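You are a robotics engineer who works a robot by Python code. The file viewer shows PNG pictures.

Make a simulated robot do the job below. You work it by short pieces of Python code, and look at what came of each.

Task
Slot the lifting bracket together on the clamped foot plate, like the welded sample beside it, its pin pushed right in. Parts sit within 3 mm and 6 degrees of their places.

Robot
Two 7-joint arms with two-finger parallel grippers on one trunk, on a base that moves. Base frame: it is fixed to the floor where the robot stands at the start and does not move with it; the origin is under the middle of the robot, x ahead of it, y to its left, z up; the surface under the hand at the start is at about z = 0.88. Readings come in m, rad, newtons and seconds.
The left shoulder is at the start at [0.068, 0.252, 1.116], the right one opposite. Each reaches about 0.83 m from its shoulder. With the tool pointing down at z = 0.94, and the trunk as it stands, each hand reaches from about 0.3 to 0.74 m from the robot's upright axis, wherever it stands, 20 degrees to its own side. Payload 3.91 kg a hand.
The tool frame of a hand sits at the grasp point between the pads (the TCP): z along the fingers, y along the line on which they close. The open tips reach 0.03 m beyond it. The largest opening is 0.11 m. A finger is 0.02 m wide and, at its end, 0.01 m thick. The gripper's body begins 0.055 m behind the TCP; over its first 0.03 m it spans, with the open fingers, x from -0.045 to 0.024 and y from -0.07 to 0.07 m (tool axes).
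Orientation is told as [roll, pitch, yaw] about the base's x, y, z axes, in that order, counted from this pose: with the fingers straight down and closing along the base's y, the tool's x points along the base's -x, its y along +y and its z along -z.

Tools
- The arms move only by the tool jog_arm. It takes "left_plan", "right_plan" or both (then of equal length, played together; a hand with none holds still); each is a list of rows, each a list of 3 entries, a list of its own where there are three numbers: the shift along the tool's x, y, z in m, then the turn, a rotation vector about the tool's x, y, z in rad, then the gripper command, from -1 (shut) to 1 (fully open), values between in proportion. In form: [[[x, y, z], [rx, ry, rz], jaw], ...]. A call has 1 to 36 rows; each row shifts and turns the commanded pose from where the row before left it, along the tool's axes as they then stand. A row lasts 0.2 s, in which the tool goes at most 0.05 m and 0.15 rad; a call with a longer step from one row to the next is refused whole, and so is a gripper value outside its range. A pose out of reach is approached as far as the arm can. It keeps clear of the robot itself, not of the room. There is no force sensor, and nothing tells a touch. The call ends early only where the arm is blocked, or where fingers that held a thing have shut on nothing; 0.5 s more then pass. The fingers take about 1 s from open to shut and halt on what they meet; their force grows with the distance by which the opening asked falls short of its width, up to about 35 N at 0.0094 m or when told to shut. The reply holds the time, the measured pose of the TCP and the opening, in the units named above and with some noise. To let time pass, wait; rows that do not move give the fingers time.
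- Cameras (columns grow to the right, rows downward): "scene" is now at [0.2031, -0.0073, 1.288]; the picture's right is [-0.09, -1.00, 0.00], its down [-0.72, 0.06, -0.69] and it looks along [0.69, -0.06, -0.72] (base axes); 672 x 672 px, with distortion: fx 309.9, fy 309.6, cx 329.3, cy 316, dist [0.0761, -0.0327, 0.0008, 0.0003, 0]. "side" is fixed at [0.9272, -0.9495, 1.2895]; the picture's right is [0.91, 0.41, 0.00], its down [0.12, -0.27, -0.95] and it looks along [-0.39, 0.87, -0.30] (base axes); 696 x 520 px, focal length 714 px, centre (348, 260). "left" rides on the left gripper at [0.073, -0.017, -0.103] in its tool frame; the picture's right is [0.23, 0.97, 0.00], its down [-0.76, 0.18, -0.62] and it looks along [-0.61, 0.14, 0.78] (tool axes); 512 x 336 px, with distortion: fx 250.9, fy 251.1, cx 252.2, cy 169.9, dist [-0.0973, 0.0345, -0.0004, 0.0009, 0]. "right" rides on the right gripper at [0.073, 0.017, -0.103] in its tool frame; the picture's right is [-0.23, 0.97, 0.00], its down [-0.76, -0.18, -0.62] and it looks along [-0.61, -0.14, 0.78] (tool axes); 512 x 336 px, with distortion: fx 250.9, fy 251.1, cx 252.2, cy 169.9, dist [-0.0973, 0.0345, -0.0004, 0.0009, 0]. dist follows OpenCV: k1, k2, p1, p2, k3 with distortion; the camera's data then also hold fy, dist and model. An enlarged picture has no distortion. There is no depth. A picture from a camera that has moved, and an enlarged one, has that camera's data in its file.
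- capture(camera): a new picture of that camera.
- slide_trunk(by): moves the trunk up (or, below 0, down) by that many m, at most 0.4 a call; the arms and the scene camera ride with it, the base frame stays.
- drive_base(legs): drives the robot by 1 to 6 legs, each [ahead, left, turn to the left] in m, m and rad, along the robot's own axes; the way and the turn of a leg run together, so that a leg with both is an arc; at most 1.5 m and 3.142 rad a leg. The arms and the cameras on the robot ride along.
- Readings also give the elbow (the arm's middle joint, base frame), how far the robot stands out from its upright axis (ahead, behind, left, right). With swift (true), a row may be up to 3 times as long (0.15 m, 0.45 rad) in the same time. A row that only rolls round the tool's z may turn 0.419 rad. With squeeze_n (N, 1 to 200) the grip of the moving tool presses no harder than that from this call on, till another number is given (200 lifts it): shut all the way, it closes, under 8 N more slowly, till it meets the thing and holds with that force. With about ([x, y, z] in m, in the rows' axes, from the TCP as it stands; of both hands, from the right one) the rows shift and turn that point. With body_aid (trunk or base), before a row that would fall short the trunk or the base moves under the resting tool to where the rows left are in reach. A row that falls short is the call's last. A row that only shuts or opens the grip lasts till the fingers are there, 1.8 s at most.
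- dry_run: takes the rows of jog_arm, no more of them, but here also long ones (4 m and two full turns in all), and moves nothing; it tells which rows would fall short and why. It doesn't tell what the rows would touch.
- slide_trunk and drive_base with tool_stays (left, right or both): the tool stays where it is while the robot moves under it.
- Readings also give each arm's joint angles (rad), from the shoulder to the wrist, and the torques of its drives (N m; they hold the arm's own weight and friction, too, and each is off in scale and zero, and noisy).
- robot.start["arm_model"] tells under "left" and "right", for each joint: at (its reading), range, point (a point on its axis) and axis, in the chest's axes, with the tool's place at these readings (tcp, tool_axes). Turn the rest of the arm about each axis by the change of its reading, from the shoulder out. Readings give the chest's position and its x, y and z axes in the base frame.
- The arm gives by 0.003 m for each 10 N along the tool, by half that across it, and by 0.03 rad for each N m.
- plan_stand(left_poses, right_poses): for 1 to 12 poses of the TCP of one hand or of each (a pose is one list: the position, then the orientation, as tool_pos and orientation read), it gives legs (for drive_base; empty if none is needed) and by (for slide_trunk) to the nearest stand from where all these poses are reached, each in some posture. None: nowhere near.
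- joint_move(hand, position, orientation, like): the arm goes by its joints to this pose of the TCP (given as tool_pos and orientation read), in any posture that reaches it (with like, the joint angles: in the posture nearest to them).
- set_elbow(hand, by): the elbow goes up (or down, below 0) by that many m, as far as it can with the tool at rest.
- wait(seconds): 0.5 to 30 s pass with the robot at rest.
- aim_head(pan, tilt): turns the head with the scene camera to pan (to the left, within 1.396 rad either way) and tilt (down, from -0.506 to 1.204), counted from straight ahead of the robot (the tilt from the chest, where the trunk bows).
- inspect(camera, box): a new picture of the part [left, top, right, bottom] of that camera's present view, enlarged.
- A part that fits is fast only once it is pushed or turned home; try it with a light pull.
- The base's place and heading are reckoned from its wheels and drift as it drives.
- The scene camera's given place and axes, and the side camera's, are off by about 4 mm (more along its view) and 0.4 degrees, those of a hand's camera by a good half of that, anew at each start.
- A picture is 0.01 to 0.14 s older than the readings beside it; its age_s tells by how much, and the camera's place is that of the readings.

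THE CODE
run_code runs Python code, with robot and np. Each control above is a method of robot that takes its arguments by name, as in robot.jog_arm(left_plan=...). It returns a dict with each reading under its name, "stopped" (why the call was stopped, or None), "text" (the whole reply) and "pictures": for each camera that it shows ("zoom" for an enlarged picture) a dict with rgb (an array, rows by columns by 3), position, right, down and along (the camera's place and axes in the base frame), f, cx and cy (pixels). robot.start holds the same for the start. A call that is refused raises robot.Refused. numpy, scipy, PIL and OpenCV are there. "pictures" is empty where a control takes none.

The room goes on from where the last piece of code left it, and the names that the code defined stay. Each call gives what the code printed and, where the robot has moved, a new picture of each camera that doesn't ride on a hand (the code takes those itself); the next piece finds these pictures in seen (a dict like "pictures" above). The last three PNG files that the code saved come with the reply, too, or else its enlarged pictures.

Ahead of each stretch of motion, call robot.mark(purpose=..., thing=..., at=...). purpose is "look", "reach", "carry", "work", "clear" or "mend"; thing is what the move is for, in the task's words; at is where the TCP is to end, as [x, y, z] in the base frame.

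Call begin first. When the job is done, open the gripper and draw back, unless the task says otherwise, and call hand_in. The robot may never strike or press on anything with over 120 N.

Request:
begin()

```text
The code runs in /workdir/runs/start0.
t: 0.0
left_tool_pos: [0.4097, 0.1382, 1.1338]
left_orientation: [0.0, -0.001, 0.002]
left_gripper_width: 0.1099
left_joint angles: [2.466, 0.623, -1.391, 1.923, 2.03, -1.827, 1.393]
left_joint torques: [14.98, -0.33, 6.96, -2.59, 0.02, -0.09, -0.06]
left_elbow: [0.3322, 0.4214, 1.2301]
right_tool_pos: [0.4349, -0.2421, 1.1278]
right_orientation: [0.0, -0.001, 0.0]
right_gripper_width: 0.1101
right_joint angles: [2.288, 0.852, -1.204, 1.911, 1.911, -2.011, 1.162]
right_joint torques: [13.98, -0.21, 6.45, -2.58, -0.03, 0.09, 0.34]
right_elbow: [0.298, -0.4846, 1.1777]
trunk travel left (down, up): [-0.38, 0.134]
robot x, y, heading: [0.0042, 0.0023, -0.006]
stands out: [0.484, 0.298, 0.489, 0.559]
chest position: [0.0503, 0.0008, 1.1256]
chest axes: [[0.8784, 0.0, -0.478], [0.0, 1.0, 0.0], [0.478, 0.0, 0.8784]]
head pan, tilt: [-0.089, 0.803]
at 0 s; pictures: scene, side
```

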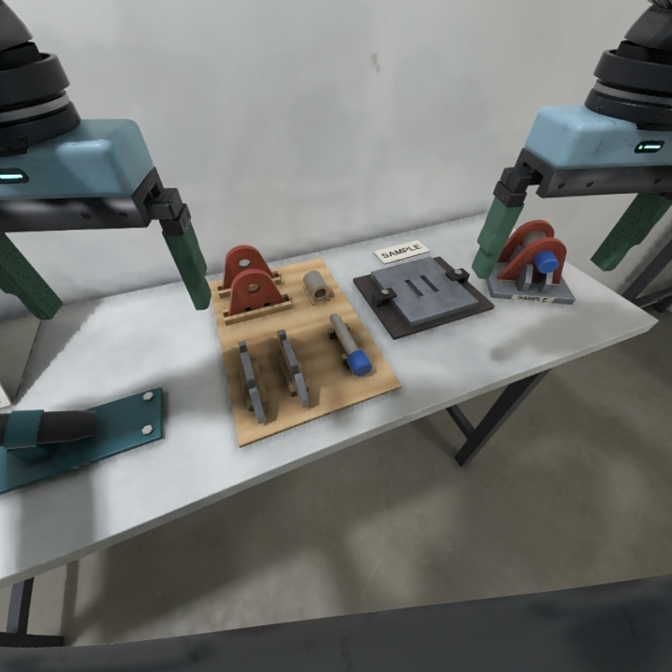

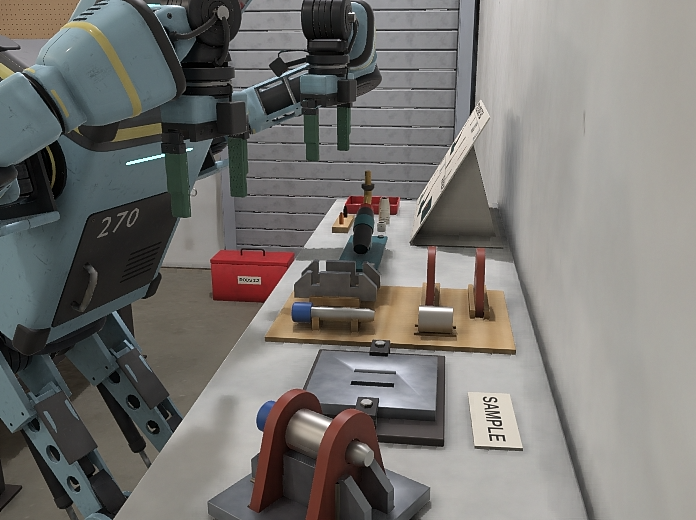

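```python
from PIL import Image
import cv2
print(robot.start.keys())
print(robot.start['arm_model'])
for k,v in robot.start['pictures'].items():
    print(k,{a:b for a,b in v.items() if a!='rgb'})
def zoom(cam,box,name):
    r=robot.inspect(camera=cam,box=box)
    p=r['pictures']['zoom']
    Image.fromarray(p['rgb']).save(name+'.png')
    print(name,p['rgb'].shape,{a:b for a,b in p.items() if a!='rgb'})
    return p
zs=zoom('scene',[475,205,590,320],'zs')
zk=zoom('scene',[200,230,420,450],'zk')
zp=zoom('scene',[345,220,505,380],'zp')
```

```text
dict_keys(['stopped', 'text', 't', 'left_tool_pos', 'left_orientation', 'left_gripper_width', 'left_joint angles', 'left_joint torques', 'left_elbow', 'right_tool_pos', 'right_orientation', 'right_gripper_width', 'right_joint angles', 'right_joint torques', 'right_elbow', 'trunk travel left (down, up)', 'robot x, y, heading', 'stands out', 'chest position', 'chest axes', 'head pan, tilt', 'pictures', 'arm_model'])
{'left': {'at': [2.46667, 0.62238, -1.39015, 1.9237, 2.03034, -1.82806, 1.39347], 'range': [[-1.15192, 2.96706], [-0.40143, 2.56563], [-2.56563, 2.56563], [0.03491, 2.51327], [-2.86234, 2.86234], [-2.00713, 2.00713], [-3.00197, 3.00197]], 'point': [[0.02, 0.182, 0.0], [0.02, 0.252, 0.0], [0.0707, 0.3102, 0.0633], [0.1955, 0.422, 0.2279], [0.2149, 0.3366, 0.2817], [0.2211, 0.1379, 0.3457], [0.2474, 0.1378, 0.2974]], 'axis': [[0.0, -1.0, 0.0], [-0.7807, 0.0, 0.6249], [-0.5077, -0.583, -0.6343], [0.8335, -0.1459, -0.533], [-0.0293, 0.9515, -0.3063], [-0.8642, -0.1781, -0.4706], [-0.4783, 0.0005, 0.8782]], 'slides': [False, False, False, False, False, False, False], 'tcp': [0.3119, 0.1378, 0.1788], 'tool_axes': [[-0.8782, -0.0017, -0.4783], [-0.0012, 1.0, -0.0013], [0.4783, -0.0005, -0.8782]]}, 'right': {'at': [2.28778, 0.85155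, -1.20498, 1.91061, 1.91079, -2.00992, 1.16274], 'range': [[-1.15192, 2.96706], [-0.40143, 2.56563], [-2.56563, 2.56563], [0.03491, 2.51327], [-2.86234, 2.86234], [-2.00713, 2.00713], [-3.00197, 3.00197]], 'point': [[0.02, -0.182, 0.0], [0.02, -0.252, 0.0], [0.0696, -0.3271, 0.0432], [0.1941, -0.4839, 0.166], [0.2221, -0.4174, 0.2391], [0.2456, -0.2438, 0.353], [0.2719, -0.2438, 0.3047]], 'axis': [[0.0, -1.0, 0.0], [0.6571, 0.0, -0.7538], [0.4966, -0.7523, 0.4329], [-0.8165, -0.2357, 0.5271], [0.1122, 0.8308, 0.5452], [0.8062, -0.3968, 0.4388], [0.4781, 0.0, -0.8783]], 'slides': [False, False, False, False, False, False, False], 'tcp': [0.3364, -0.2438, 0.1862], 'tool_axes': [[-0.8783, 0.0001, -0.4781], [0.0001, 1.0, 0.0], [0.4781, 0.0, -0.8783]]}}
scene {'position': array([ 0.2031, -0.0073,  1.288 ]), 'right': array([-0.0895, -0.996 ,  0.    ]), 'down': array([-0.7164,  0.0644, -0.6947]), 'along': array([ 0.6919, -0.0622, -0.7193]), 'f': 309.9, 'cx': 329.3, 'cy': 316.0, 'fy': 309.6, 'dist': array([ 0.0761, -0.0327,  0.0008,  0.0003,  0.    ]), 'model': 'radial', 'age_s': 0.127}
right {'position': array([ 0.3615, -0.2273,  1.2302]), 'right': array([ 2.275e-01,  9.737e-01, -2.000e-04]), 'down': array([ 0.7606, -0.1775,  0.6245]), 'along': array([ 0.6081, -0.1422, -0.7811]), 'f': 250.9, 'cx': 252.2, 'cy': 169.9, 'fy': 251.1, 'dist': array([-0.0973,  0.0345, -0.0004,  0.0009,  0.    ]), 'model': 'radial', 'age_s': 0.113}
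left {'position': array([0.3357, 0.1196, 1.2351]), 'right': array([-2.269e-01,  9.740e-01,  2.000e-04]), 'down': array([0.7627, 0.1775, 0.6219]), 'along': array([ 0.6057,  0.1413, -0.7831]), 'f': 250.9, 'cx': 252.2, 'cy': 169.9, 'fy': 251.1, 'dist': array([-0.0973,  0.0345, -0.0004,  0.0009,  0.    ]), 'model': 'radial', 'age_s': 0.134}
side {'position': array([ 0.9272, -0.9495,  1.2895]), 'right': array([0.9137, 0.4063, 0.    ]), 'down': array([ 0.1208, -0.2716, -0.9548]), 'along': array([-0.3879,  0.8725, -0.2972]), 'f': 714.3, 'cx': 348.0, 'cy': 260.0, 'age_s': 0.105}
zs (672, 672, 3) {'position': array([ 0.2031, -0.0073,  1.288 ]), 'right': array([-0.0895, -0.996 ,  0.    ]), 'down': array([-0.7164,  0.0644, -0.6947]), 'along': array([ 0.6919, -0.0622, -0.7193]), 'f': 1848.2, 'cx': -839.3, 'cy': 648.9, 'age_s': 0.127}
zk (672, 672, 3) {'position': array([ 0.2031, -0.0073,  1.288 ]), 'right': array([-0.0895, -0.996 ,  0.    ]), 'down': array([-0.7164,  0.0644, -0.6947]), 'along': array([ 0.6919, -0.0622, -0.7193]), 'f': 955.7, 'cx': 394.0, 'cy': 263.9, 'age_s': 0.127}
zp (672, 672, 3) {'position': array([ 0.2031, -0.0073,  1.288 ]), 'right': array([-0.0895, -0.996 ,  0.    ]), 'down': array([-0.7164,  0.0644, -0.6947]), 'along': array([ 0.6919, -0.0622, -0.7193]), 'f': 1307.4, 'cx': -60.0, 'cy': 402.8, 'age_s': 0.127}
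at 0 s; pictures: zs.png, zk.png, zp.png
```

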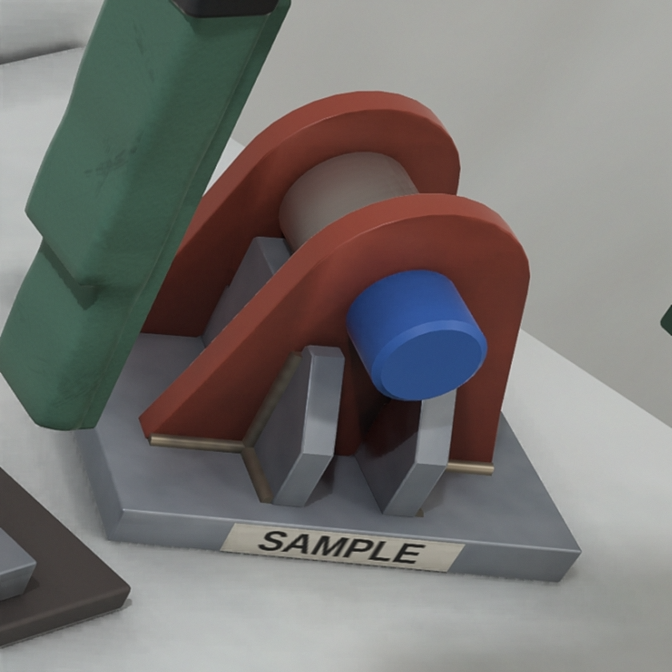

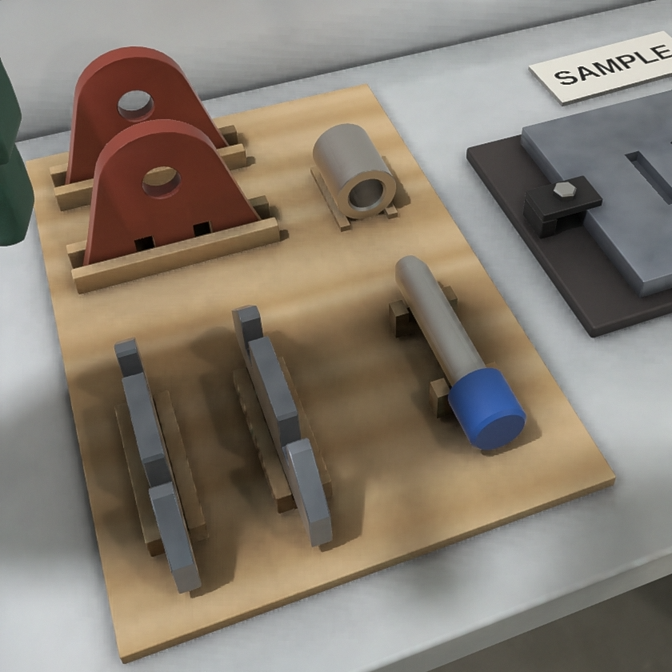

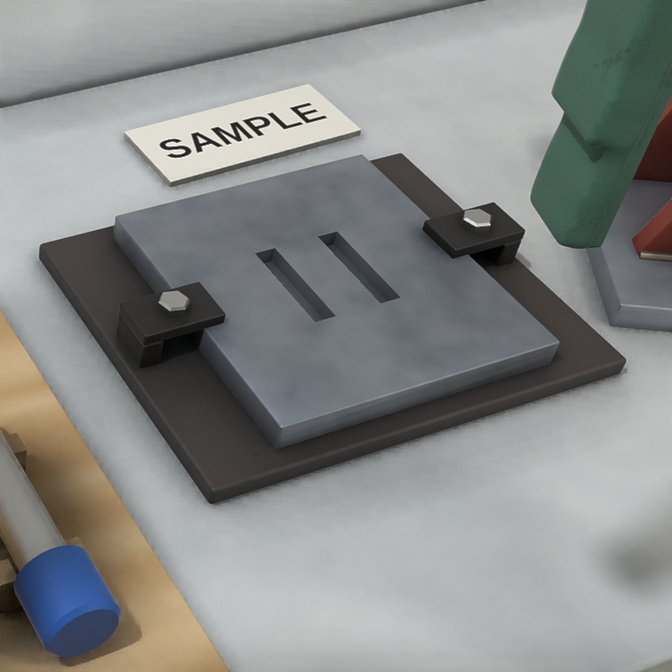

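```python
s1=zoom('side',[270,240,400,340],'s1')
s2=zoom('side',[395,235,525,355],'s2')
s3=zoom('side',[200,370,440,520],'s3')
```

```text
s1 (520, 696, 3) {'position': array([ 0.9272, -0.9495,  1.2895]), 'right': array([0.9137, 0.4063, 0.    ]), 'down': array([ 0.1208, -0.2716, -0.9548]), 'along': array([-0.3879,  0.8725, -0.2972]), 'f': 3714.6, 'cx': 415.6, 'cy': 104.0, 'age_s': 0.105}
s2 (520, 696, 3) {'position': array([ 0.9272, -0.9495,  1.2895]), 'right': array([0.9137, 0.4063, 0.    ]), 'down': array([ 0.1208, -0.2716, -0.9548]), 'along': array([-0.3879,  0.8725, -0.2972]), 'f': 3095.5, 'cx': -137.3, 'cy': 108.3, 'age_s': 0.105}
s3 (520, 696, 3) {'position': array([ 0.9272, -0.9495,  1.2895]), 'right': array([0.9137, 0.4063, 0.    ]), 'down': array([ 0.1208, -0.2716, -0.9548]), 'along': array([-0.3879,  0.8725, -0.2972]), 'f': 2071.6, 'cx': 429.2, 'cy': -234.0, 'age_s': 0.105}
at 0 s; pictures: s1.png, s2.png, s3.png
```

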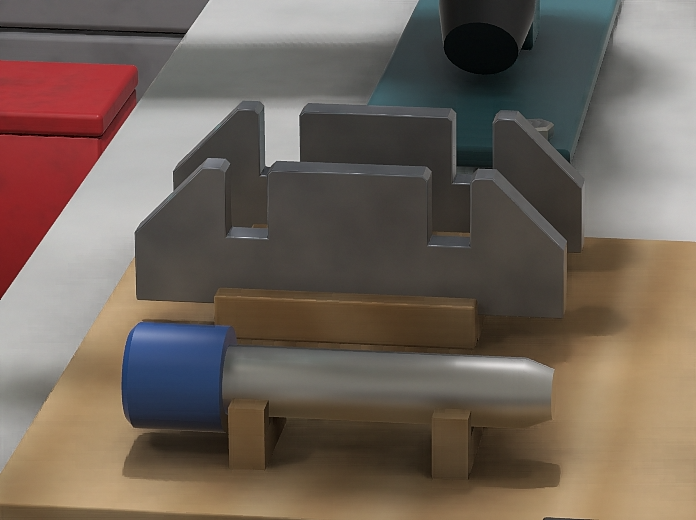

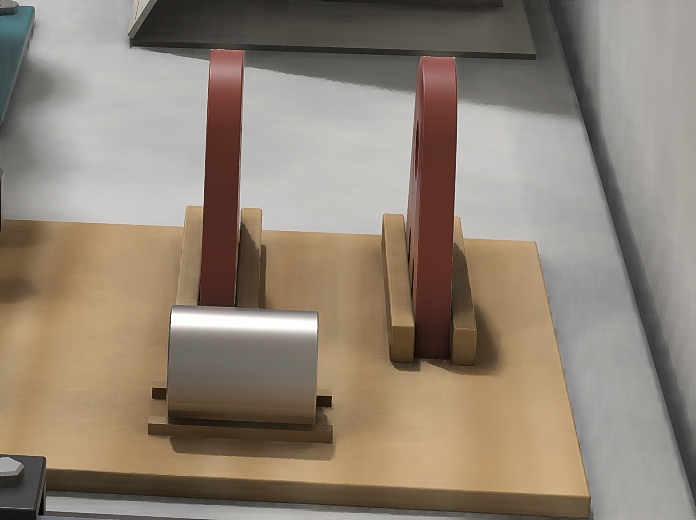

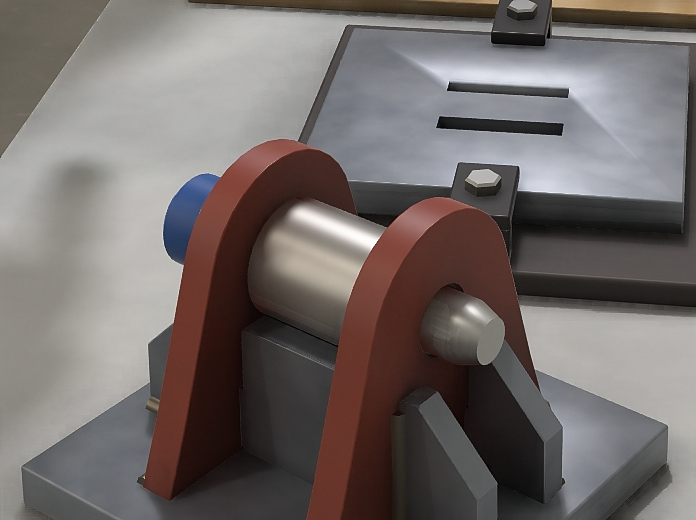

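```python
def cap(cam,name):
    r=robot.capture(camera=cam)
    p=r['pictures'][cam]
    Image.fromarray(p['rgb']).save(name+'.png')
    return p
l0=cap('left','l0'); r0=cap('right','r0')
s4=zoom('side',[290,330,460,450],'s4')
```

```text
s4 (520, 696, 3) {'position': array([ 0.9272, -0.9495,  1.2895]), 'right': array([0.9137, 0.4063, 0.    ]), 'down': array([ 0.1208, -0.2716, -0.9548]), 'along': array([-0.3879,  0.8725, -0.2972]), 'f': 2924.6, 'cx': 237.5, 'cy': -272.2, 'age_s': 0.105}
at 0 s; pictures: l0.png, r0.png, s4.png
```

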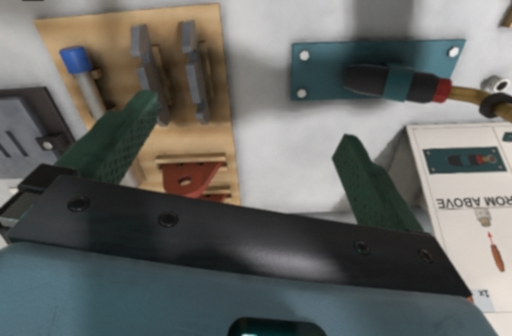

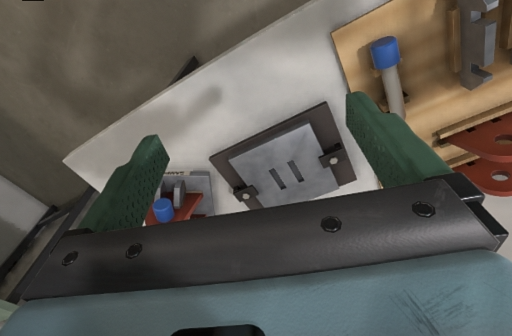

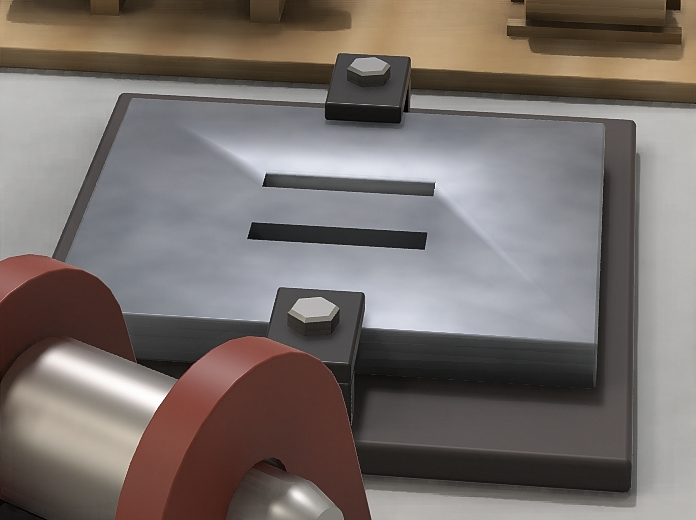

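```python
def zoom(cam,box,name):
    r=robot.inspect(camera=cam,box=box)
    p=r['pictures']['zoom']
    Image.fromarray(p['rgb']).save(name+'.png')
    return p
def Rcam(p):
    R=np.array([p['right'],p['down'],p['along']],float)
    u,s,vt=np.linalg.svd(R); return u@vt
def ray(p,u,v):
    fy=p.get('fy',p['f'])
    if 'dist' in p and p['dist'] is not None:
        K=np.array([[p['f'],0,p['cx']],[0,fy,p['cy']],[0,0,1.]])
        x,y=cv2.undistortPoints(np.array([[[u,v]]],float),K,np.array(p['dist'],float))[0,0]
    else:
        x=(u-p['cx'])/p['f']; y=(v-p['cy'])/fy
    d=Rcam(p).T@np.array([x,y,1.]); return np.array(p['position'],float),d/np.linalg.norm(d)
def proj(p,X):
    X=np.atleast_2d(X).astype(float); c=(X-np.array(p['position']))@Rcam(p).T
    fy=p.get('fy',p['f'])
    x=c[:,0]/c[:,2]; y=c[:,1]/c[:,2]
    if 'dist' in p and p['dist'] is not None:
        k1,k2,p1,p2,k3=p['dist']; r2=x*x+y*y; g=1+k1*r2+k2*r2**2+k3*r2**3
        x,y=x*g+2*p1*x*y+p2*(r2+2*x*x), y*g+p1*(r2+2*y*y)+2*p2*x*y
    return np.c_[p['f']*x+p['cx'],fy*y+p['cy']]
def onz(p,u,v,z):
    o,d=ray(p,u,v); return o+d*(z-o[2])/d[2]
def tri(obs):
    A=np.zeros((3,3));b=np.zeros(3);rs=[]
    for p,u,v in obs:
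        o,d=ray(p,u,v); M=np.eye(3)-np.outer(d,d); A+=M;b+=M@o; rs.append((o,M))
    X=np.linalg.solve(A,b); return X,[round(1000*np.linalg.norm(M@(X-o)),1) for o,M in rs]
np.set_printoptions(precision=4,suppress=True)
zr=zoom('scene',[220,320,330,430],'zr')
zc=zoom('scene',[205,230,315,340],'zc')
zpin=zoom('scene',[285,265,400,380],'zpin')
for n,a,b in [('NL',(279,430),(132,98)),('FL',(115,217),(604,123)),('FR',(363,155),(597,343)),
   ('slotL near-left',(316,322),(265,173)),('slotL far-left',(256,253),(436,182)),('slotR near-right',(400,298),(247,238)),('slotR far-right',(337,232),(426,249))]:
    print(n,tri([(zp,*a),(s4,*b)]))
```

```text
NL (array([ 0.5484, -0.1773,  0.8985]), [np.float64(1.6), np.float64(1.6)])
FL (array([ 0.6919, -0.1358,  0.899 ]), [np.float64(0.8), np.float64(0.8)])
FR (array([ 0.7312, -0.27  ,  0.8989]), [np.float64(0.6), np.float64(0.6)])
slotL near-left (array([ 0.6094, -0.2106,  0.8991]), [np.float64(1.8), np.float64(1.8)])
slotL far-left (array([ 0.6586, -0.1962,  0.8993]), [np.float64(1.3), np.float64(1.3)])
slotR near-right (array([ 0.6217, -0.2524,  0.8994]), [np.float64(1.5), np.float64(1.5)])
slotR far-right (array([ 0.6708, -0.2382,  0.8993]), [np.float64(1.0), np.float64(1.0)])
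at 0 s; pictures: zr.png, zc.png, zpin.png
```

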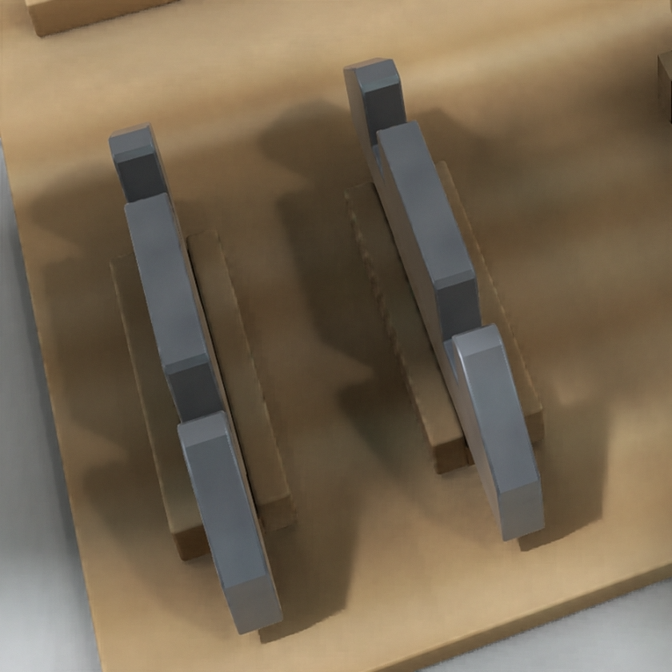

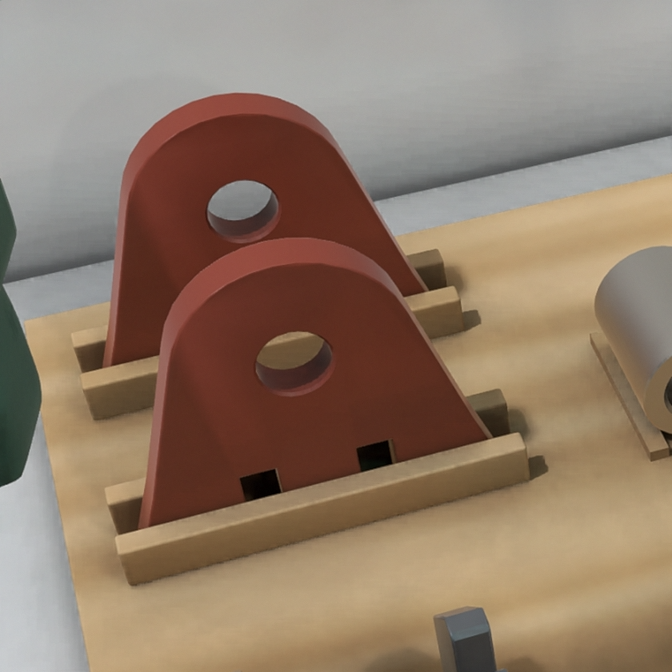

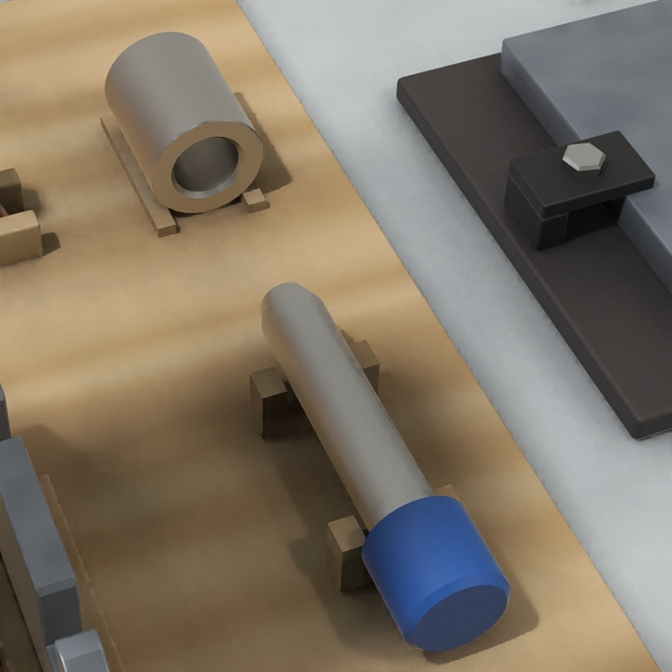

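```python
def tri(obs):
    A=np.zeros((3,3));b=np.zeros(3);rs=[]
    for p,u,v in obs:
        o,d=ray(p,u,v); M=np.eye(3)-np.outer(d,d); A+=M;b+=M@o; rs.append((o,M))
    X=np.linalg.solve(A,b); return X,[float(round(1000*np.linalg.norm(M@(X-o)),1)) for o,M in rs]
sc0=robot.start['pictures']['scene']; sd0=robot.start['pictures']['side']
for n,o in [('ribR mid near-right top',[(zr,473,270),(s1,274,167)]),('ribR mid far-right top',[(zr,416,123),(s1,426,172)]),
 ('ribL mid near-right top',[(zr,206,353),(s1,305,108)]),('ribL mid far-right top',[(zr,166,194),(s1,451,114)]),
 ('ribR near bottom right',[(zr,544,528),(s1,137,299)]),('ribR near shoulder right',[(zr,541,480),(s1,135,233)]),
 ('board near right top',[(zk,614,478),(sd0,265,337)]),('board far right top',[(zk,367,85),(s2,589,496)]),
 ('cheek1 top',[(zc,283,250),(s2,226,52)]),('cheek2 top',[(zc,228,103),(s2,438,59)]),
 ('pin head face',[(zpin,461,618),(s1,128,376)]),('spacer near face',[(zpin,207,168),(s2,169,365)]),
 ]:
    print(n,tri(o))
for n,uv in [('table front1',(0,578)),('table front2',(657,320)),('back1',(60,310)),('back2',(480,213))]:
    print(n,onz(sc0,*uv,0.875))
print(onz(sd0,115,520,0.875),onz(sd0,338,200,0.875),onz(sd0,585,520,0.875),onz(sd0,497,210,0.875))
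print(robot.start['text'])
```

```text
ribR mid near-right top (array([0.4532, 0.013 , 0.9364]), [1.2, 1.2])
ribR mid far-right top (array([0.4974, 0.026 , 0.9365]), [0.6, 0.6])
ribL mid near-right top (array([0.4363, 0.0703, 0.9368]), [1.3, 1.3])
ribL mid far-right top (array([0.481 , 0.0832, 0.9366]), [0.8, 0.8])
ribR near bottom right (array([0.4125, 0.0006, 0.892 ]), [1.9, 1.9])
ribR near shoulder right (array([0.4124, 0.0003, 0.9136]), [1.8, 1.8])
board near right top (array([ 0.4383, -0.1368,  0.8821]), [2.0, 2.0])
board far right top (array([ 0.7727, -0.039 ,  0.883 ]), [0.1, 0.1])
cheek1 top (array([0.6123, 0.0809, 0.9781]), [0.3, 0.3])
cheek2 top (array([0.6841, 0.1028, 0.9779]), [0.0, 0.0])
pin head face (array([ 0.4547, -0.0824,  0.9033]), [2.4, 2.4])
spacer near face (array([ 0.6314, -0.03  ,  0.902 ]), [1.5, 1.5])
table front1 [0.267  0.3181 0.875 ]
table front2 [ 0.5398 -0.6147  0.875 ]
back1 [0.6599 0.4441 0.875 ]
back2 [ 0.9429 -0.4742  0.875 ]
[ 0.5145 -0.5374  0.875 ] [0.1425 0.7496 0.875 ] [ 0.901  -0.3655  0.875 ] [0.557  0.8069 0.875 ]
t: 0.0
left_tool_pos: [0.4097, 0.1382, 1.1338]
left_orientation: [0.0, -0.001, 0.002]
left_gripper_width: 0.1099
left_joint angles: [2.466, 0.623, -1.391, 1.923, 2.03, -1.827, 1.393]
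left_joint torques: [14.98, -0.33, 6.96, -2.59, 0.02, -0.09, -0.06]
left_elbow: [0.3322, 0.4214, 1.2301]
right_tool_pos: [0.4349, -0.2421, 1.1278]
right_orientation: [0.0, -0.001, 0.0]
right_gripper_width: 0.1101
right_joint angles: [2.288, 0.852, -1.204, 1.911, 1.911, -2.011, 1.162]
right_joint torques: [13.98, -0.21, 6.45, -2.58, -0.03, 0.09, 0.34]
right_elbow: [0.298, -0.4846, 1.1777]
trunk travel left (down, up): [-0.38, 0.134]
robot x, y, heading: [0.0042, 0.0023, -0.006]
stands out: [0.484, 0.298, 0.489, 0.559]
chest position: [0.0503, 0.0008, 1.1256]
chest axes: [[0.8784, 0.0, -0.478], [0.0, 1.0, 0.0], [0.478, 0.0, 0.8784]]
head pan, tilt: [-0.089, 0.803]
at 0 s; pictures: none, as the robot has not moved
```

```python
th=np.radians(16.3); U=np.array([np.cos(th),np.sin(th),0]); V=np.array([-np.sin(th),np.cos(th),0]); Z=np.array([0,0,1.])
def uvz(X): return np.array([X@U,X@V,X[2]])
X,e=tri([(sc0,375,62),(sd0,585,125)]); print('stain',X,e,uvz(X))
P=dict(ribR=[0.474,0.024,0.945,0,0,th],ribL=[0.457,0.0815,0.945,0,0,th],plate=[0.64,-0.224,0.955,0,0,th],plateup=[0.64,-0.224,1.05,0,0,th],
 spacer=[0.653,-0.024,0.92,0,0,th],pin=[0.468,-0.078,0.92,0,0,th])
for s in (1,-1):
    P['c1%+d'%s]=[0.612,0.081,0.975,0,0,th+s*np.pi/2];P['c2%+d'%s]=[0.684,0.103,0.975,0,0,th+s*np.pi/2]
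    P['cp%+d'%s]=[0.668,-0.216,0.99,0,0,th+s*np.pi/2]
for k,v in P.items():
    print(k,'R:',robot.plan_stand(right_poses=[v])['text'].replace('\n',' | '),'   L:',robot.plan_stand(left_poses=[v])['text'].replace('\n',' | '))
g1=zoom('side',[130,60,290,230],'g1')
g2=zoom('scene',[460,90,672,302],'g2')
g3=zoom('side',[260,0,400,170],'g3')
```

```text
stain [ 0.8449 -0.1386  1.2008] [0.8, 0.8] [ 0.7721 -0.3702  1.2008]
ribR R: legs: [] | by: 0.0    L: legs: [] | by: 0.0
ribL R: legs: [[0.0, 0.075, 0.0]] | by: 0.0    L: legs: [] | by: 0.0
plate R: legs: [[0.075, 0.0, 0.0]] | by: 0.0    L: legs: [[0.15, -0.225, 0.0]] | by: 0.0
plateup R: legs: [[0.075, 0.0, 0.0]] | by: 0.0    L: legs: [[0.15, -0.225, 0.0]] | by: 0.0
spacer R: legs: [[0.15, 0.0, 0.0]] | by: 0.0    L: legs: [[0.15, 0.0, 0.0]] | by: 0.0
pin R: legs: [] | by: 0.0    L: legs: [] | by: 0.0
c1+1 R: legs: [[0.075, 0.15, 0.0]] | by: 0.0    L: legs: [[0.075, 0.0, 0.0]] | by: 0.0
c2+1 R: legs: [[0.15, 0.15, 0.0]] | by: 0.0    L: legs: [[0.15, 0.0, 0.0]] | by: 0.0
cp+1 R: legs: [[0.15, 0.0, 0.0]] | by: 0.0    L: legs: [[0.225, -0.15, 0.0]] | by: 0.0
c1-1 R: legs: [[0.075, 0.15, 0.0]] | by: 0.0    L: legs: [[0.075, 0.0, 0.0]] | by: 0.0
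c2-1 R: legs: [[0.15, 0.15, 0.0]] | by: 0.0    L: legs: [[0.15, 0.0, 0.0]] | by: 0.0
cp-1 R: legs: [[0.15, 0.0, 0.0]] | by: 0.0    L: legs: [[0.225, -0.15, 0.0]] | by: 0.0
at 0 s; pictures: scene, side, g1.png, g2.png, g3.png
```

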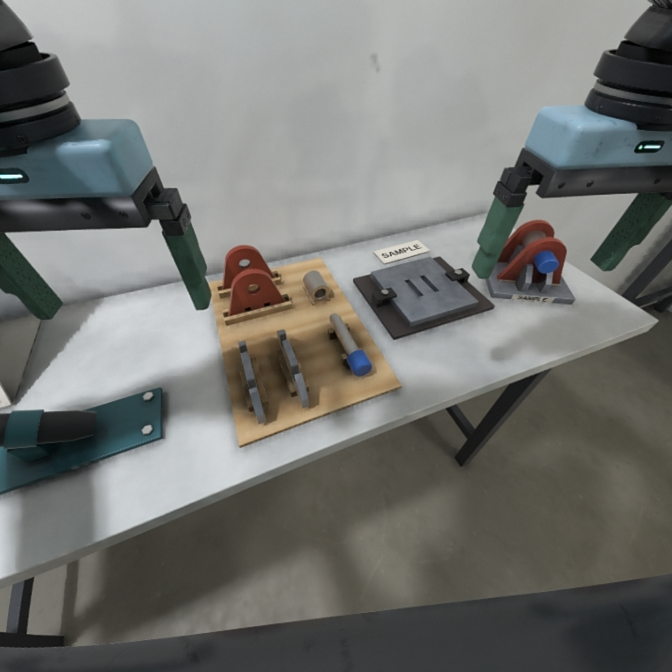

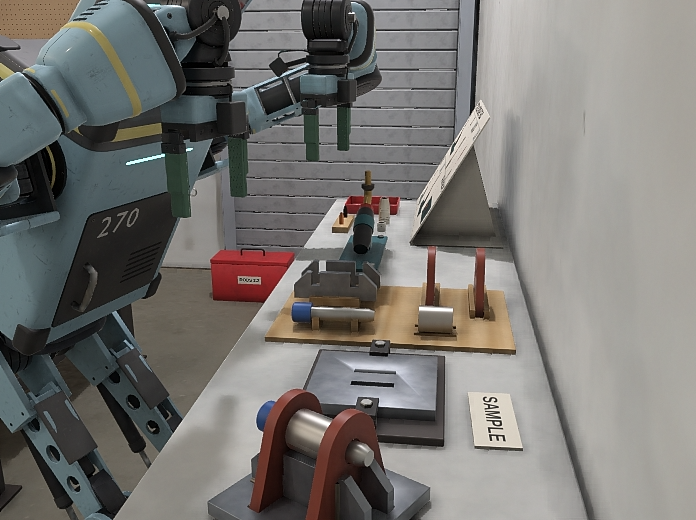

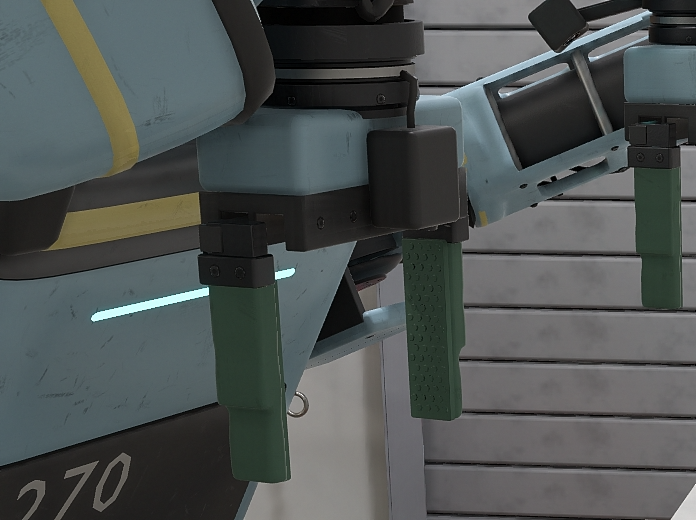

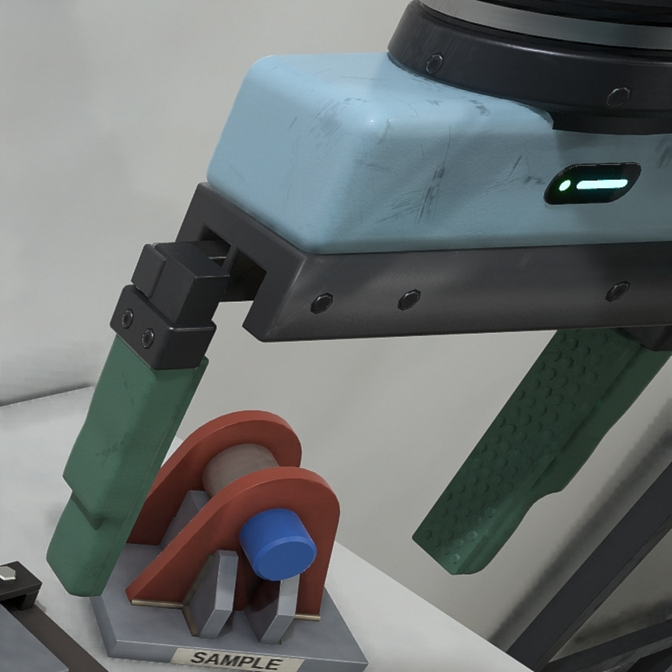

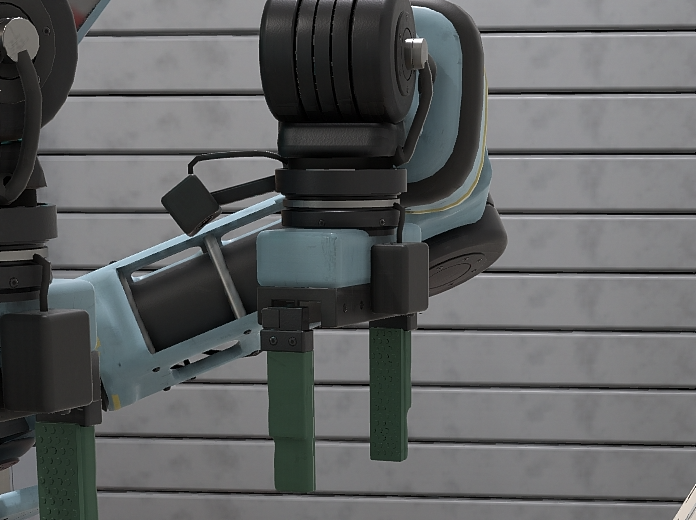

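```python
def onplane(p,u,v,n,c):
    o,d=ray(p,u,v); return o+d*(c-o@n)/(d@n)
def W(u,v,z): return u*U+v*V+z*Z
print('cheek faces from side')
for px in [(209,52),(244,52),(419,60),(457,60)]:
    print(uvz(onplane(s2,*px,V,-0.094)))
uf=0.6045
for n,px in [('holeL',(256,370)),('holeR',(333,358)),('holeT',(292,331)),('holeB',(297,397)),('top',(285,264)),('n1L',(240,477)),('n1R',(277,469)),('n2L',(356,447)),('n2R',(391,439)),('botL',(149,526)),('botR',(488,440))]:
    print(n,uvz(onplane(zc,*px,U,uf)))
print('rib profile')
vr=uvz(np.array([0.4532,0.013,0.9364]))[1]
for px in [(137,299),(135,233),(207,166),(222,165),(226,172),(226,237),(268,239),(268,174),(274,167),(426,172),(431,179),(428,246),(471,248),(472,182),(477,176),(494,177),(567,247),(563,318)]:
    print(px,uvz(onplane(s1,*px,V,vr)))
print('pin')
for px in [(123,376),(133,376),(222,376),(180,322),(180,431),(350,350),(350,420),(525,358),(554,370),(552,419)]:
    print(px,uvz(onplane(s1,*px,V,-0.2065)))
print('spacer')
for px in [(168,365),(318,370),(240,308),(240,421)]:
    print(px,uvz(onplane(s2,*px,V,-0.2065)))
for px in [(152,178),(263,158),(172,175),(240,158),(205,136),(209,196)]:
    print(px,uvz(onplane(zpin,*px,U,0.5975)))
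```

```text
cheek faces from side
[ 0.6041 -0.094   0.9775]
[ 0.6166 -0.094   0.978 ]
[ 0.6787 -0.094   0.9774]
[ 0.6921 -0.094   0.978 ]
holeL [ 0.6045 -0.0796  0.946 ]
holeR [ 0.6045 -0.1004  0.9437]
holeT [ 0.6045 -0.0913  0.9562]
holeB [ 0.6045 -0.0886  0.9332]
top [ 0.6045 -0.0934  0.9784]
n1L [ 0.6045 -0.0681  0.9093]
n1R [ 0.6045 -0.0786  0.9088]
n2L [ 0.6045 -0.1016  0.9094]
n2R [ 0.6045 -0.1119  0.9091]
botL [ 0.6045 -0.0404  0.8998]
botR [ 0.6045 -0.1399  0.899 ]
rib profile
(137, 299) [ 0.3942 -0.1147  0.8908]
(135, 233) [ 0.3941 -0.1147  0.9124]
(207, 166) [ 0.417  -0.1147  0.9351]
(222, 165) [ 0.4216 -0.1147  0.9356]
(226, 172) [ 0.4228 -0.1147  0.9334]
(226, 237) [ 0.4225 -0.1147  0.9124]
(268, 239) [ 0.4355 -0.1147  0.9124]
(268, 174) [ 0.4358 -0.1147  0.9334]
(274, 167) [ 0.4377 -0.1147  0.9357]
(426, 172) [ 0.4843 -0.1147  0.9361]
(431, 179) [ 0.4858 -0.1147  0.934 ]
(428, 246) [ 0.4849 -0.1147  0.9125]
(471, 248) [ 0.4981 -0.1147  0.9124]
(472, 182) [ 0.4983 -0.1147  0.9336]
(477, 176) [ 0.4998 -0.1147  0.9356]
(494, 177) [ 0.5049 -0.1147  0.9355]
(567, 247) [ 0.5273 -0.1147  0.9142]
(563, 318) [ 0.5264 -0.1147  0.8912]
pin
(123, 376) [ 0.4095 -0.2065  0.9019]
(133, 376) [ 0.4124 -0.2065  0.9021]
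(222, 376) [ 0.4381 -0.2065  0.9034]
(180, 322) [ 0.4264 -0.2065  0.9191]
(180, 431) [ 0.4257 -0.2065  0.886 ]
(350, 350) [ 0.4748 -0.2065  0.9132]
(350, 420) [ 0.4747 -0.2065  0.892 ]
(525, 358) [ 0.5243 -0.2065  0.9133]
(554, 370) [ 0.5325 -0.2065  0.9102]
(552, 419) [ 0.5321 -0.2065  0.8954]
spacer
(168, 365) [ 0.5962 -0.2065  0.901 ]
(318, 370) [ 0.6457 -0.2065  0.9019]
(240, 308) [ 0.6192 -0.2065  0.9225]
(240, 421) [ 0.6207 -0.2065  0.8822]
(152, 178) [ 0.5975 -0.1868  0.9058]
(263, 158) [ 0.5975 -0.2242  0.9021]
(172, 175) [ 0.5975 -0.1934  0.9049]
(240, 158) [ 0.5975 -0.2163  0.9046]
(205, 136) [ 0.5975 -0.2048  0.9175]
(209, 196) [ 0.5975 -0.2056  0.8919]
at 0 s; pictures: none, as the robot has not moved
```

```python
from scipy.spatial.transform import Rotation as Rot, Slerp
R0=np.diag([-1.,1,-1])
def Rori(o): return Rot.from_euler('xyz',o).as_matrix()@R0
def Ryaw(y): return Rori([0,0,y])
def ori(R): return Rot.from_matrix(R@R0.T).as_euler('xyz')
def rows_from(p,R,poses):
    rows=[]
    for q,Q,j in poses:
        rows.append([[float(a) for a in R.T@(q-p)],[float(a) for a in Rot.from_matrix(R.T@Q).as_rotvec()],float(j)]); p,R=q,Q
    return rows
st=robot.start
def emul(hand,su,sv,hd,path):
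    # stand at table coords (su,sv), heading hd in base frame
    b=W(su,sv,0); x,y,h=st['robot x, y, heading']
    Rz=Rot.from_euler('z',h-hd).as_matrix()
    poses=[(Rz@(W(u,v,z)-b)+np.array([x,y,0]),Rz@Ryaw(th+a),0.) for u,v,z,a in path]
    r=robot.dry_run(**{hand+'_plan':rows_from(np.array(st[hand+'_tool_pos']),Rori(st[hand+'_orientation']),poses)})
    return r
def job(s):
    h=s*np.pi/2
    A=[(0.4617,-0.11,1.0,0),(0.4617,-0.11,0.94,0),(0.4617,-0.11,0.99,0),(0.551,-0.41,0.99,0),(0.551,-0.41,0.945,0),(0.551,-0.41,1.0,0),(0.4615,-0.05,1.0,0),(0.4615,-0.05,0.94,0),(0.4615,-0.05,1.0,0),(0.551,-0.38,0.99,0),(0.551,-0.38,0.945,0),(0.551,-0.38,1.03,0),(0.61,-0.094,1.03,h),(0.61,-0.094,0.98,h)]
    B=[(0.551,-0.38,1.03,0),(0.61,-0.094,1.04,h),(0.582,-0.395,1.05,h),(0.582,-0.395,0.995,h),(0.582,-0.395,1.05,h),(0.685,-0.094,1.04,h),(0.685,-0.094,0.98,h),(0.685,-0.094,1.05,h),(0.52,-0.395,1.05,h),(0.52,-0.395,0.995,h),(0.52,-0.395,1.05,h),(0.62,-0.206,1.0,0),(0.62,-0.206,0.92,0),(0.62,-0.206,1.04,0),(0.551,-0.395,1.04,0),(0.551,-0.395,0.98,0),(0.551,-0.395,1.04,0),(0.424,-0.207,0.98,0),(0.424,-0.207,0.92,0),(0.424,-0.207,0.98,0),(0.395,-0.395,0.98,0),(0.5,-0.395,0.98,0)]
    return A,B
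for hand,su,sv,hd,s in [('right',0.10,0.0,th,1),('right',0.09,0.04,th,1),('right',0.08,-0.02,th,1),('left',0.10,-0.30,th,-1)]:
    for path in job(s):
        r=emul(hand,su,sv,hd,path); print(hand,su,sv,hd,'->',r['text'])
print(r.keys())
```

```text
right 0.1 0.0 0.2844886680750757 -> every row is in reach
right 0.1 0.0 0.2844886680750757 -> right hand would fall short: row 21 (row 21: joint 4 at its end (1 is at the shoulder); short by 0.143 m and 0.0 rad; another posture of the arm reaches the last pose; with body_aid the robot looks for a place from which the rows are in reach)
right 0.09 0.04 0.2844886680750757 -> every row is in reach
right 0.09 0.04 0.2844886680750757 -> every row is in reach
right 0.08 -0.02 0.2844886680750757 -> every row is in reach
right 0.08 -0.02 0.2844886680750757 -> every row is in reach
left 0.1 -0.3 0.2844886680750757 -> every row is in reach
left 0.1 -0.3 0.2844886680750757 -> every row is in reach
dict_keys(['stopped', 'text', 'every row is in reach', 'pictures'])
at 0 s; pictures: scene, side
```

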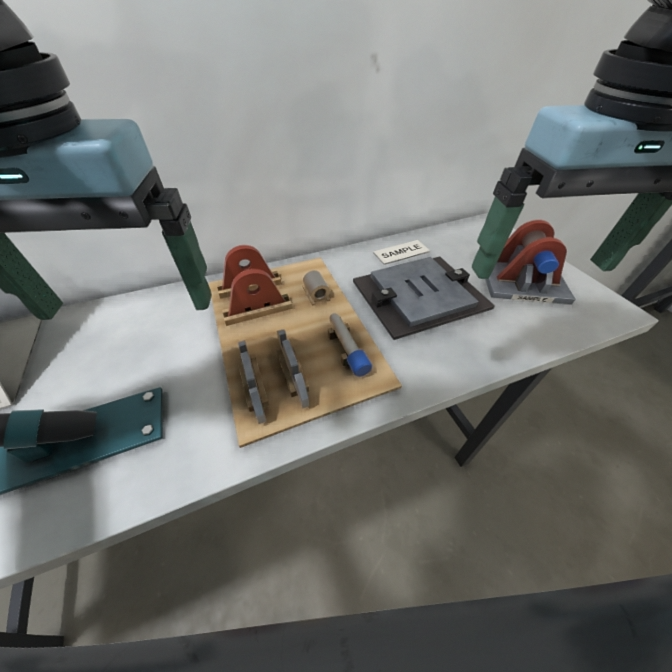

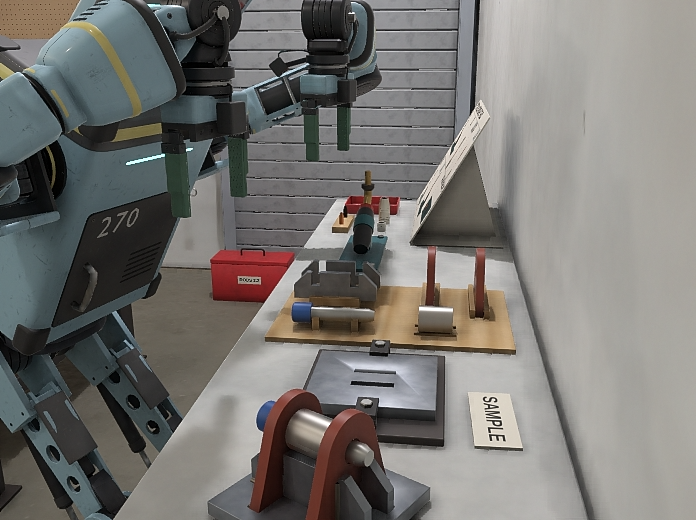

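```python
import time
t0=time.time()
for hand,s,svs in [('right',1,(-0.06,-0.02,0.02,0.06)),('left',-1,(-0.36,-0.31,-0.26))]:
    for su in (0.03,0.06,0.09,0.12):
        print(hand,su,[(sv,[emul(hand,su,sv,th,path)['text']=='every row is in reach' for path in job(s)]) for sv in svs])
        if time.time()-t0>100: break
print(time.time()-t0)
A_plate=zoom('scene',[366,236,482,352],'A_plate')
A_rplate=zoom('right',[222,112,352,212],'A_rplate')
A_rslot=zoom('right',[243,146,329,203],'A_rslot')
```

```text
right 0.03 [(-0.06, [True, True]), (-0.02, [True, True]), (0.02, [True, True]), (0.06, [True, True])]
right 0.06 [(-0.06, [True, True]), (-0.02, [True, True]), (0.02, [True, True]), (0.06, [True, True])]
right 0.09 [(-0.06, [True, False]), (-0.02, [True, True]), (0.02, [True, True]), (0.06, [True, True])]
right 0.12 [(-0.06, [True, False]), (-0.02, [True, False]), (0.02, [True, False]), (0.06, [True, False])]
left 0.03 [(-0.36, [True, True]), (-0.31, [True, True]), (-0.26, [False, False])]
left 0.06 [(-0.36, [True, True]), (-0.31, [True, True]), (-0.26, [False, False])]
left 0.09 [(-0.36, [True, True]), (-0.31, [True, True]), (-0.26, [False, False])]
left 0.12 [(-0.36, [True, True]), (-0.31, [True, True]), (-0.26, [False, False])]
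43.78599524497986
at 0 s; pictures: scene, side, A_plate.png, A_rplate.png, A_rslot.png
```

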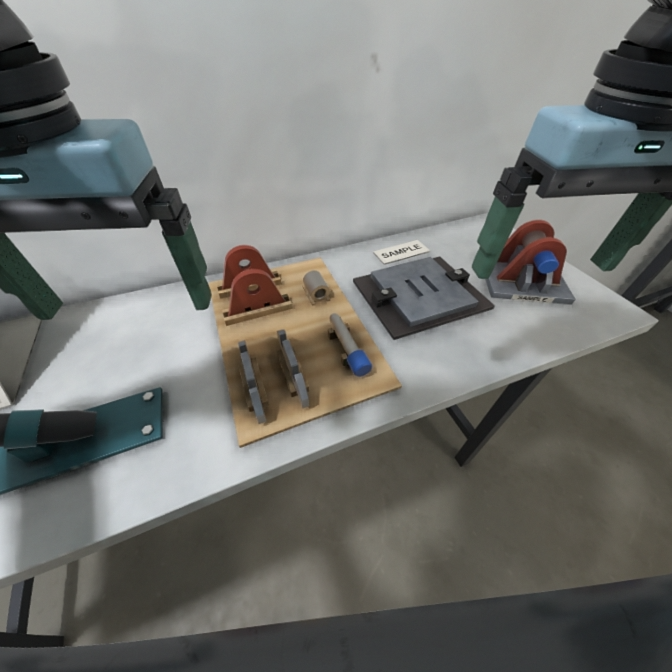

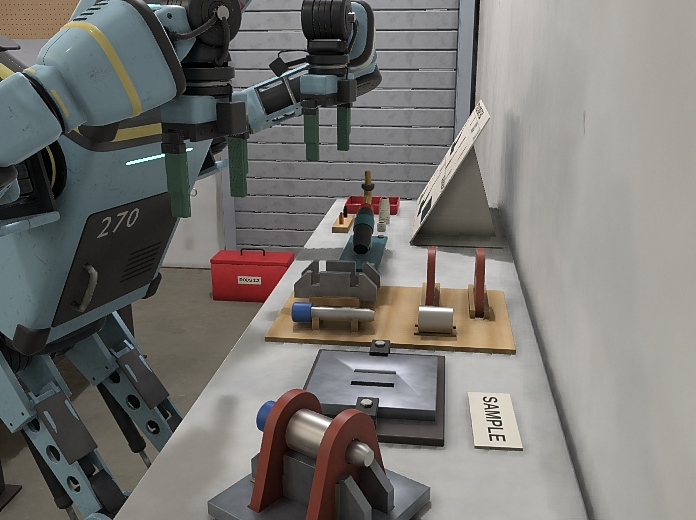

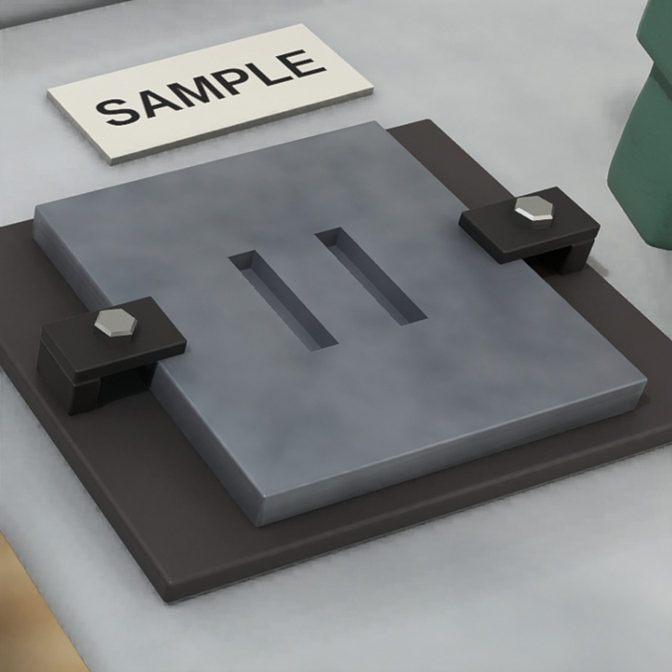

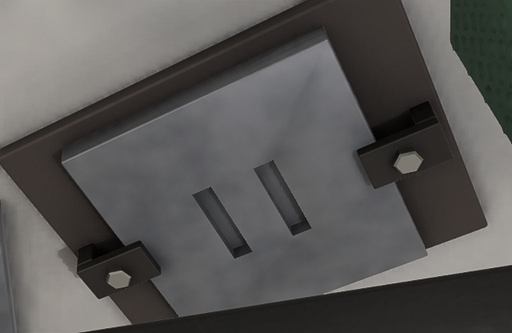

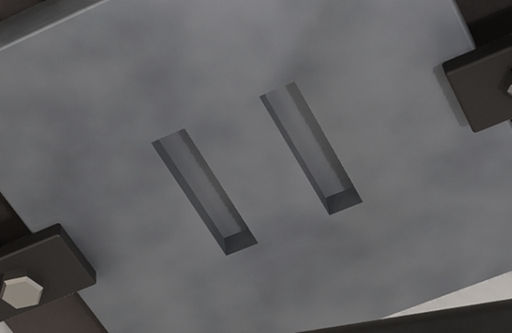

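```python
print('legs',uvz(onz(sc0,461,464,0)),uvz(onz(sc0,15,640,0)),uvz(onz(sc0,62,640,0)))
x,y,h=st['robot x, y, heading']
tgt=W(0.08,0.01,0); d=tgt[:2]-np.array([x,y]); dth=th-h
# arc: chord is turned by half the turn
a=h+dth/2; k=(dth/2)/np.sin(dth/2)
leg=[float(k*(d[0]*np.cos(a)+d[1]*np.sin(a))),float(k*(-d[0]*np.sin(a)+d[1]*np.cos(a))),float(dth)]
print(leg)
robot.mark(purpose='reach',thing='ribs of the lifting bracket',at=[float(a) for a in W(0.512,-0.232,1.128)])
r=robot.drive_base(legs=[leg]); print(r['text']); last=r
```

```text
legs [ 0.4194 -0.7026  0.    ] [0.485  0.7832 0.    ] [0.4427 0.6498 0.    ]
[0.07348984373381012, 0.01984835380955978, 0.29048866807507573]
t: 1.7
left_tool_pos: [0.422, 0.2798, 1.1337]
left_orientation: [-0.001, 0.0, 0.293]
left_gripper_width: 0.1099
left_joint angles: [2.466, 0.623, -1.391, 1.923, 2.03, -1.827, 1.393]
left_joint torques: [14.88, -0.79, 7.16, -3.03, 0.03, -0.05, -0.03]
left_elbow: [0.2628, 0.5294, 1.2317]
right_tool_pos: [0.5555, -0.0792, 1.1277]
right_orientation: [0.0, 0.0, 0.292]
right_gripper_width: 0.1101
right_joint angles: [2.288, 0.852, -1.204, 1.911, 1.911, -2.011, 1.162]
right_joint torques: [13.81, -0.36, 6.49, -2.81, 0.04, 0.05, 0.28]
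right_elbow: [0.4921, -0.3485, 1.1759]
trunk travel left (down, up): [-0.38, 0.134]
robot x, y, heading: [0.0696, 0.0282, 0.293]
stands out: [0.484, 0.298, 0.489, 0.558]
chest position: [0.1167, 0.0436, 1.1251]
chest axes: [[0.8412, 0.2519, -0.4785], [-0.287, 0.9579, -0.0002], [0.4583, 0.1375, 0.8781]]
head pan, tilt: [-0.089, 0.803]
at 2 s; pictures: scene, side
```

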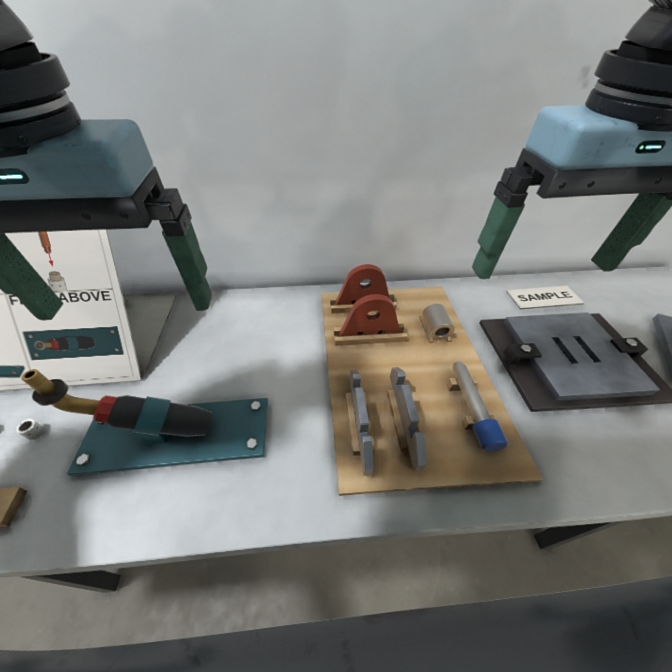

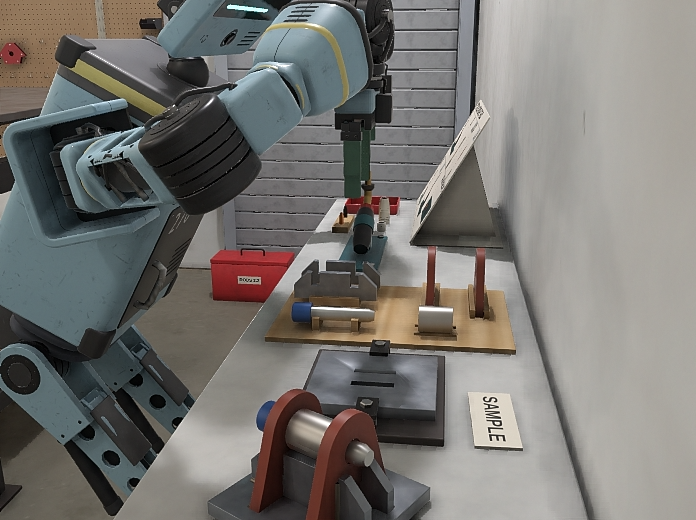

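```python
for i in range(5):
    r=robot.capture(camera='right'); p=r['pictures']['right']
    print(r.get('t'),r.get('right_tool_pos'),r.get('right_orientation'),p['position'],p['along'],p['right'])
print(r['text'])
Image.fromarray(p['rgb']).save('r1.png')
B_kit=zoom('scene',[310,255,550,495],'B_kit')
B_plate=zoom('scene',[495,280,665,430],'B_plate')
```

```text
None None None [ 0.4806 -0.083   1.2315] [ 0.6228  0.0386 -0.7814] [-0.0618  0.9981  0.0001]
None None None [ 0.4806 -0.083   1.2315] [ 0.6228  0.0386 -0.7814] [-0.0618  0.9981  0.0001]
None None None [ 0.4806 -0.083   1.2315] [ 0.6228  0.0386 -0.7814] [-0.0618  0.9981  0.0001]
None None None [ 0.4806 -0.083   1.2315] [ 0.6228  0.0386 -0.7814] [-0.0618  0.9981  0.0001]
None None None [ 0.4806 -0.083   1.2315] [ 0.6228  0.0386 -0.7814] [-0.0618  0.9981  0.0001]
taken
at 2 s; pictures: r1.png, B_kit.png, B_plate.png
```

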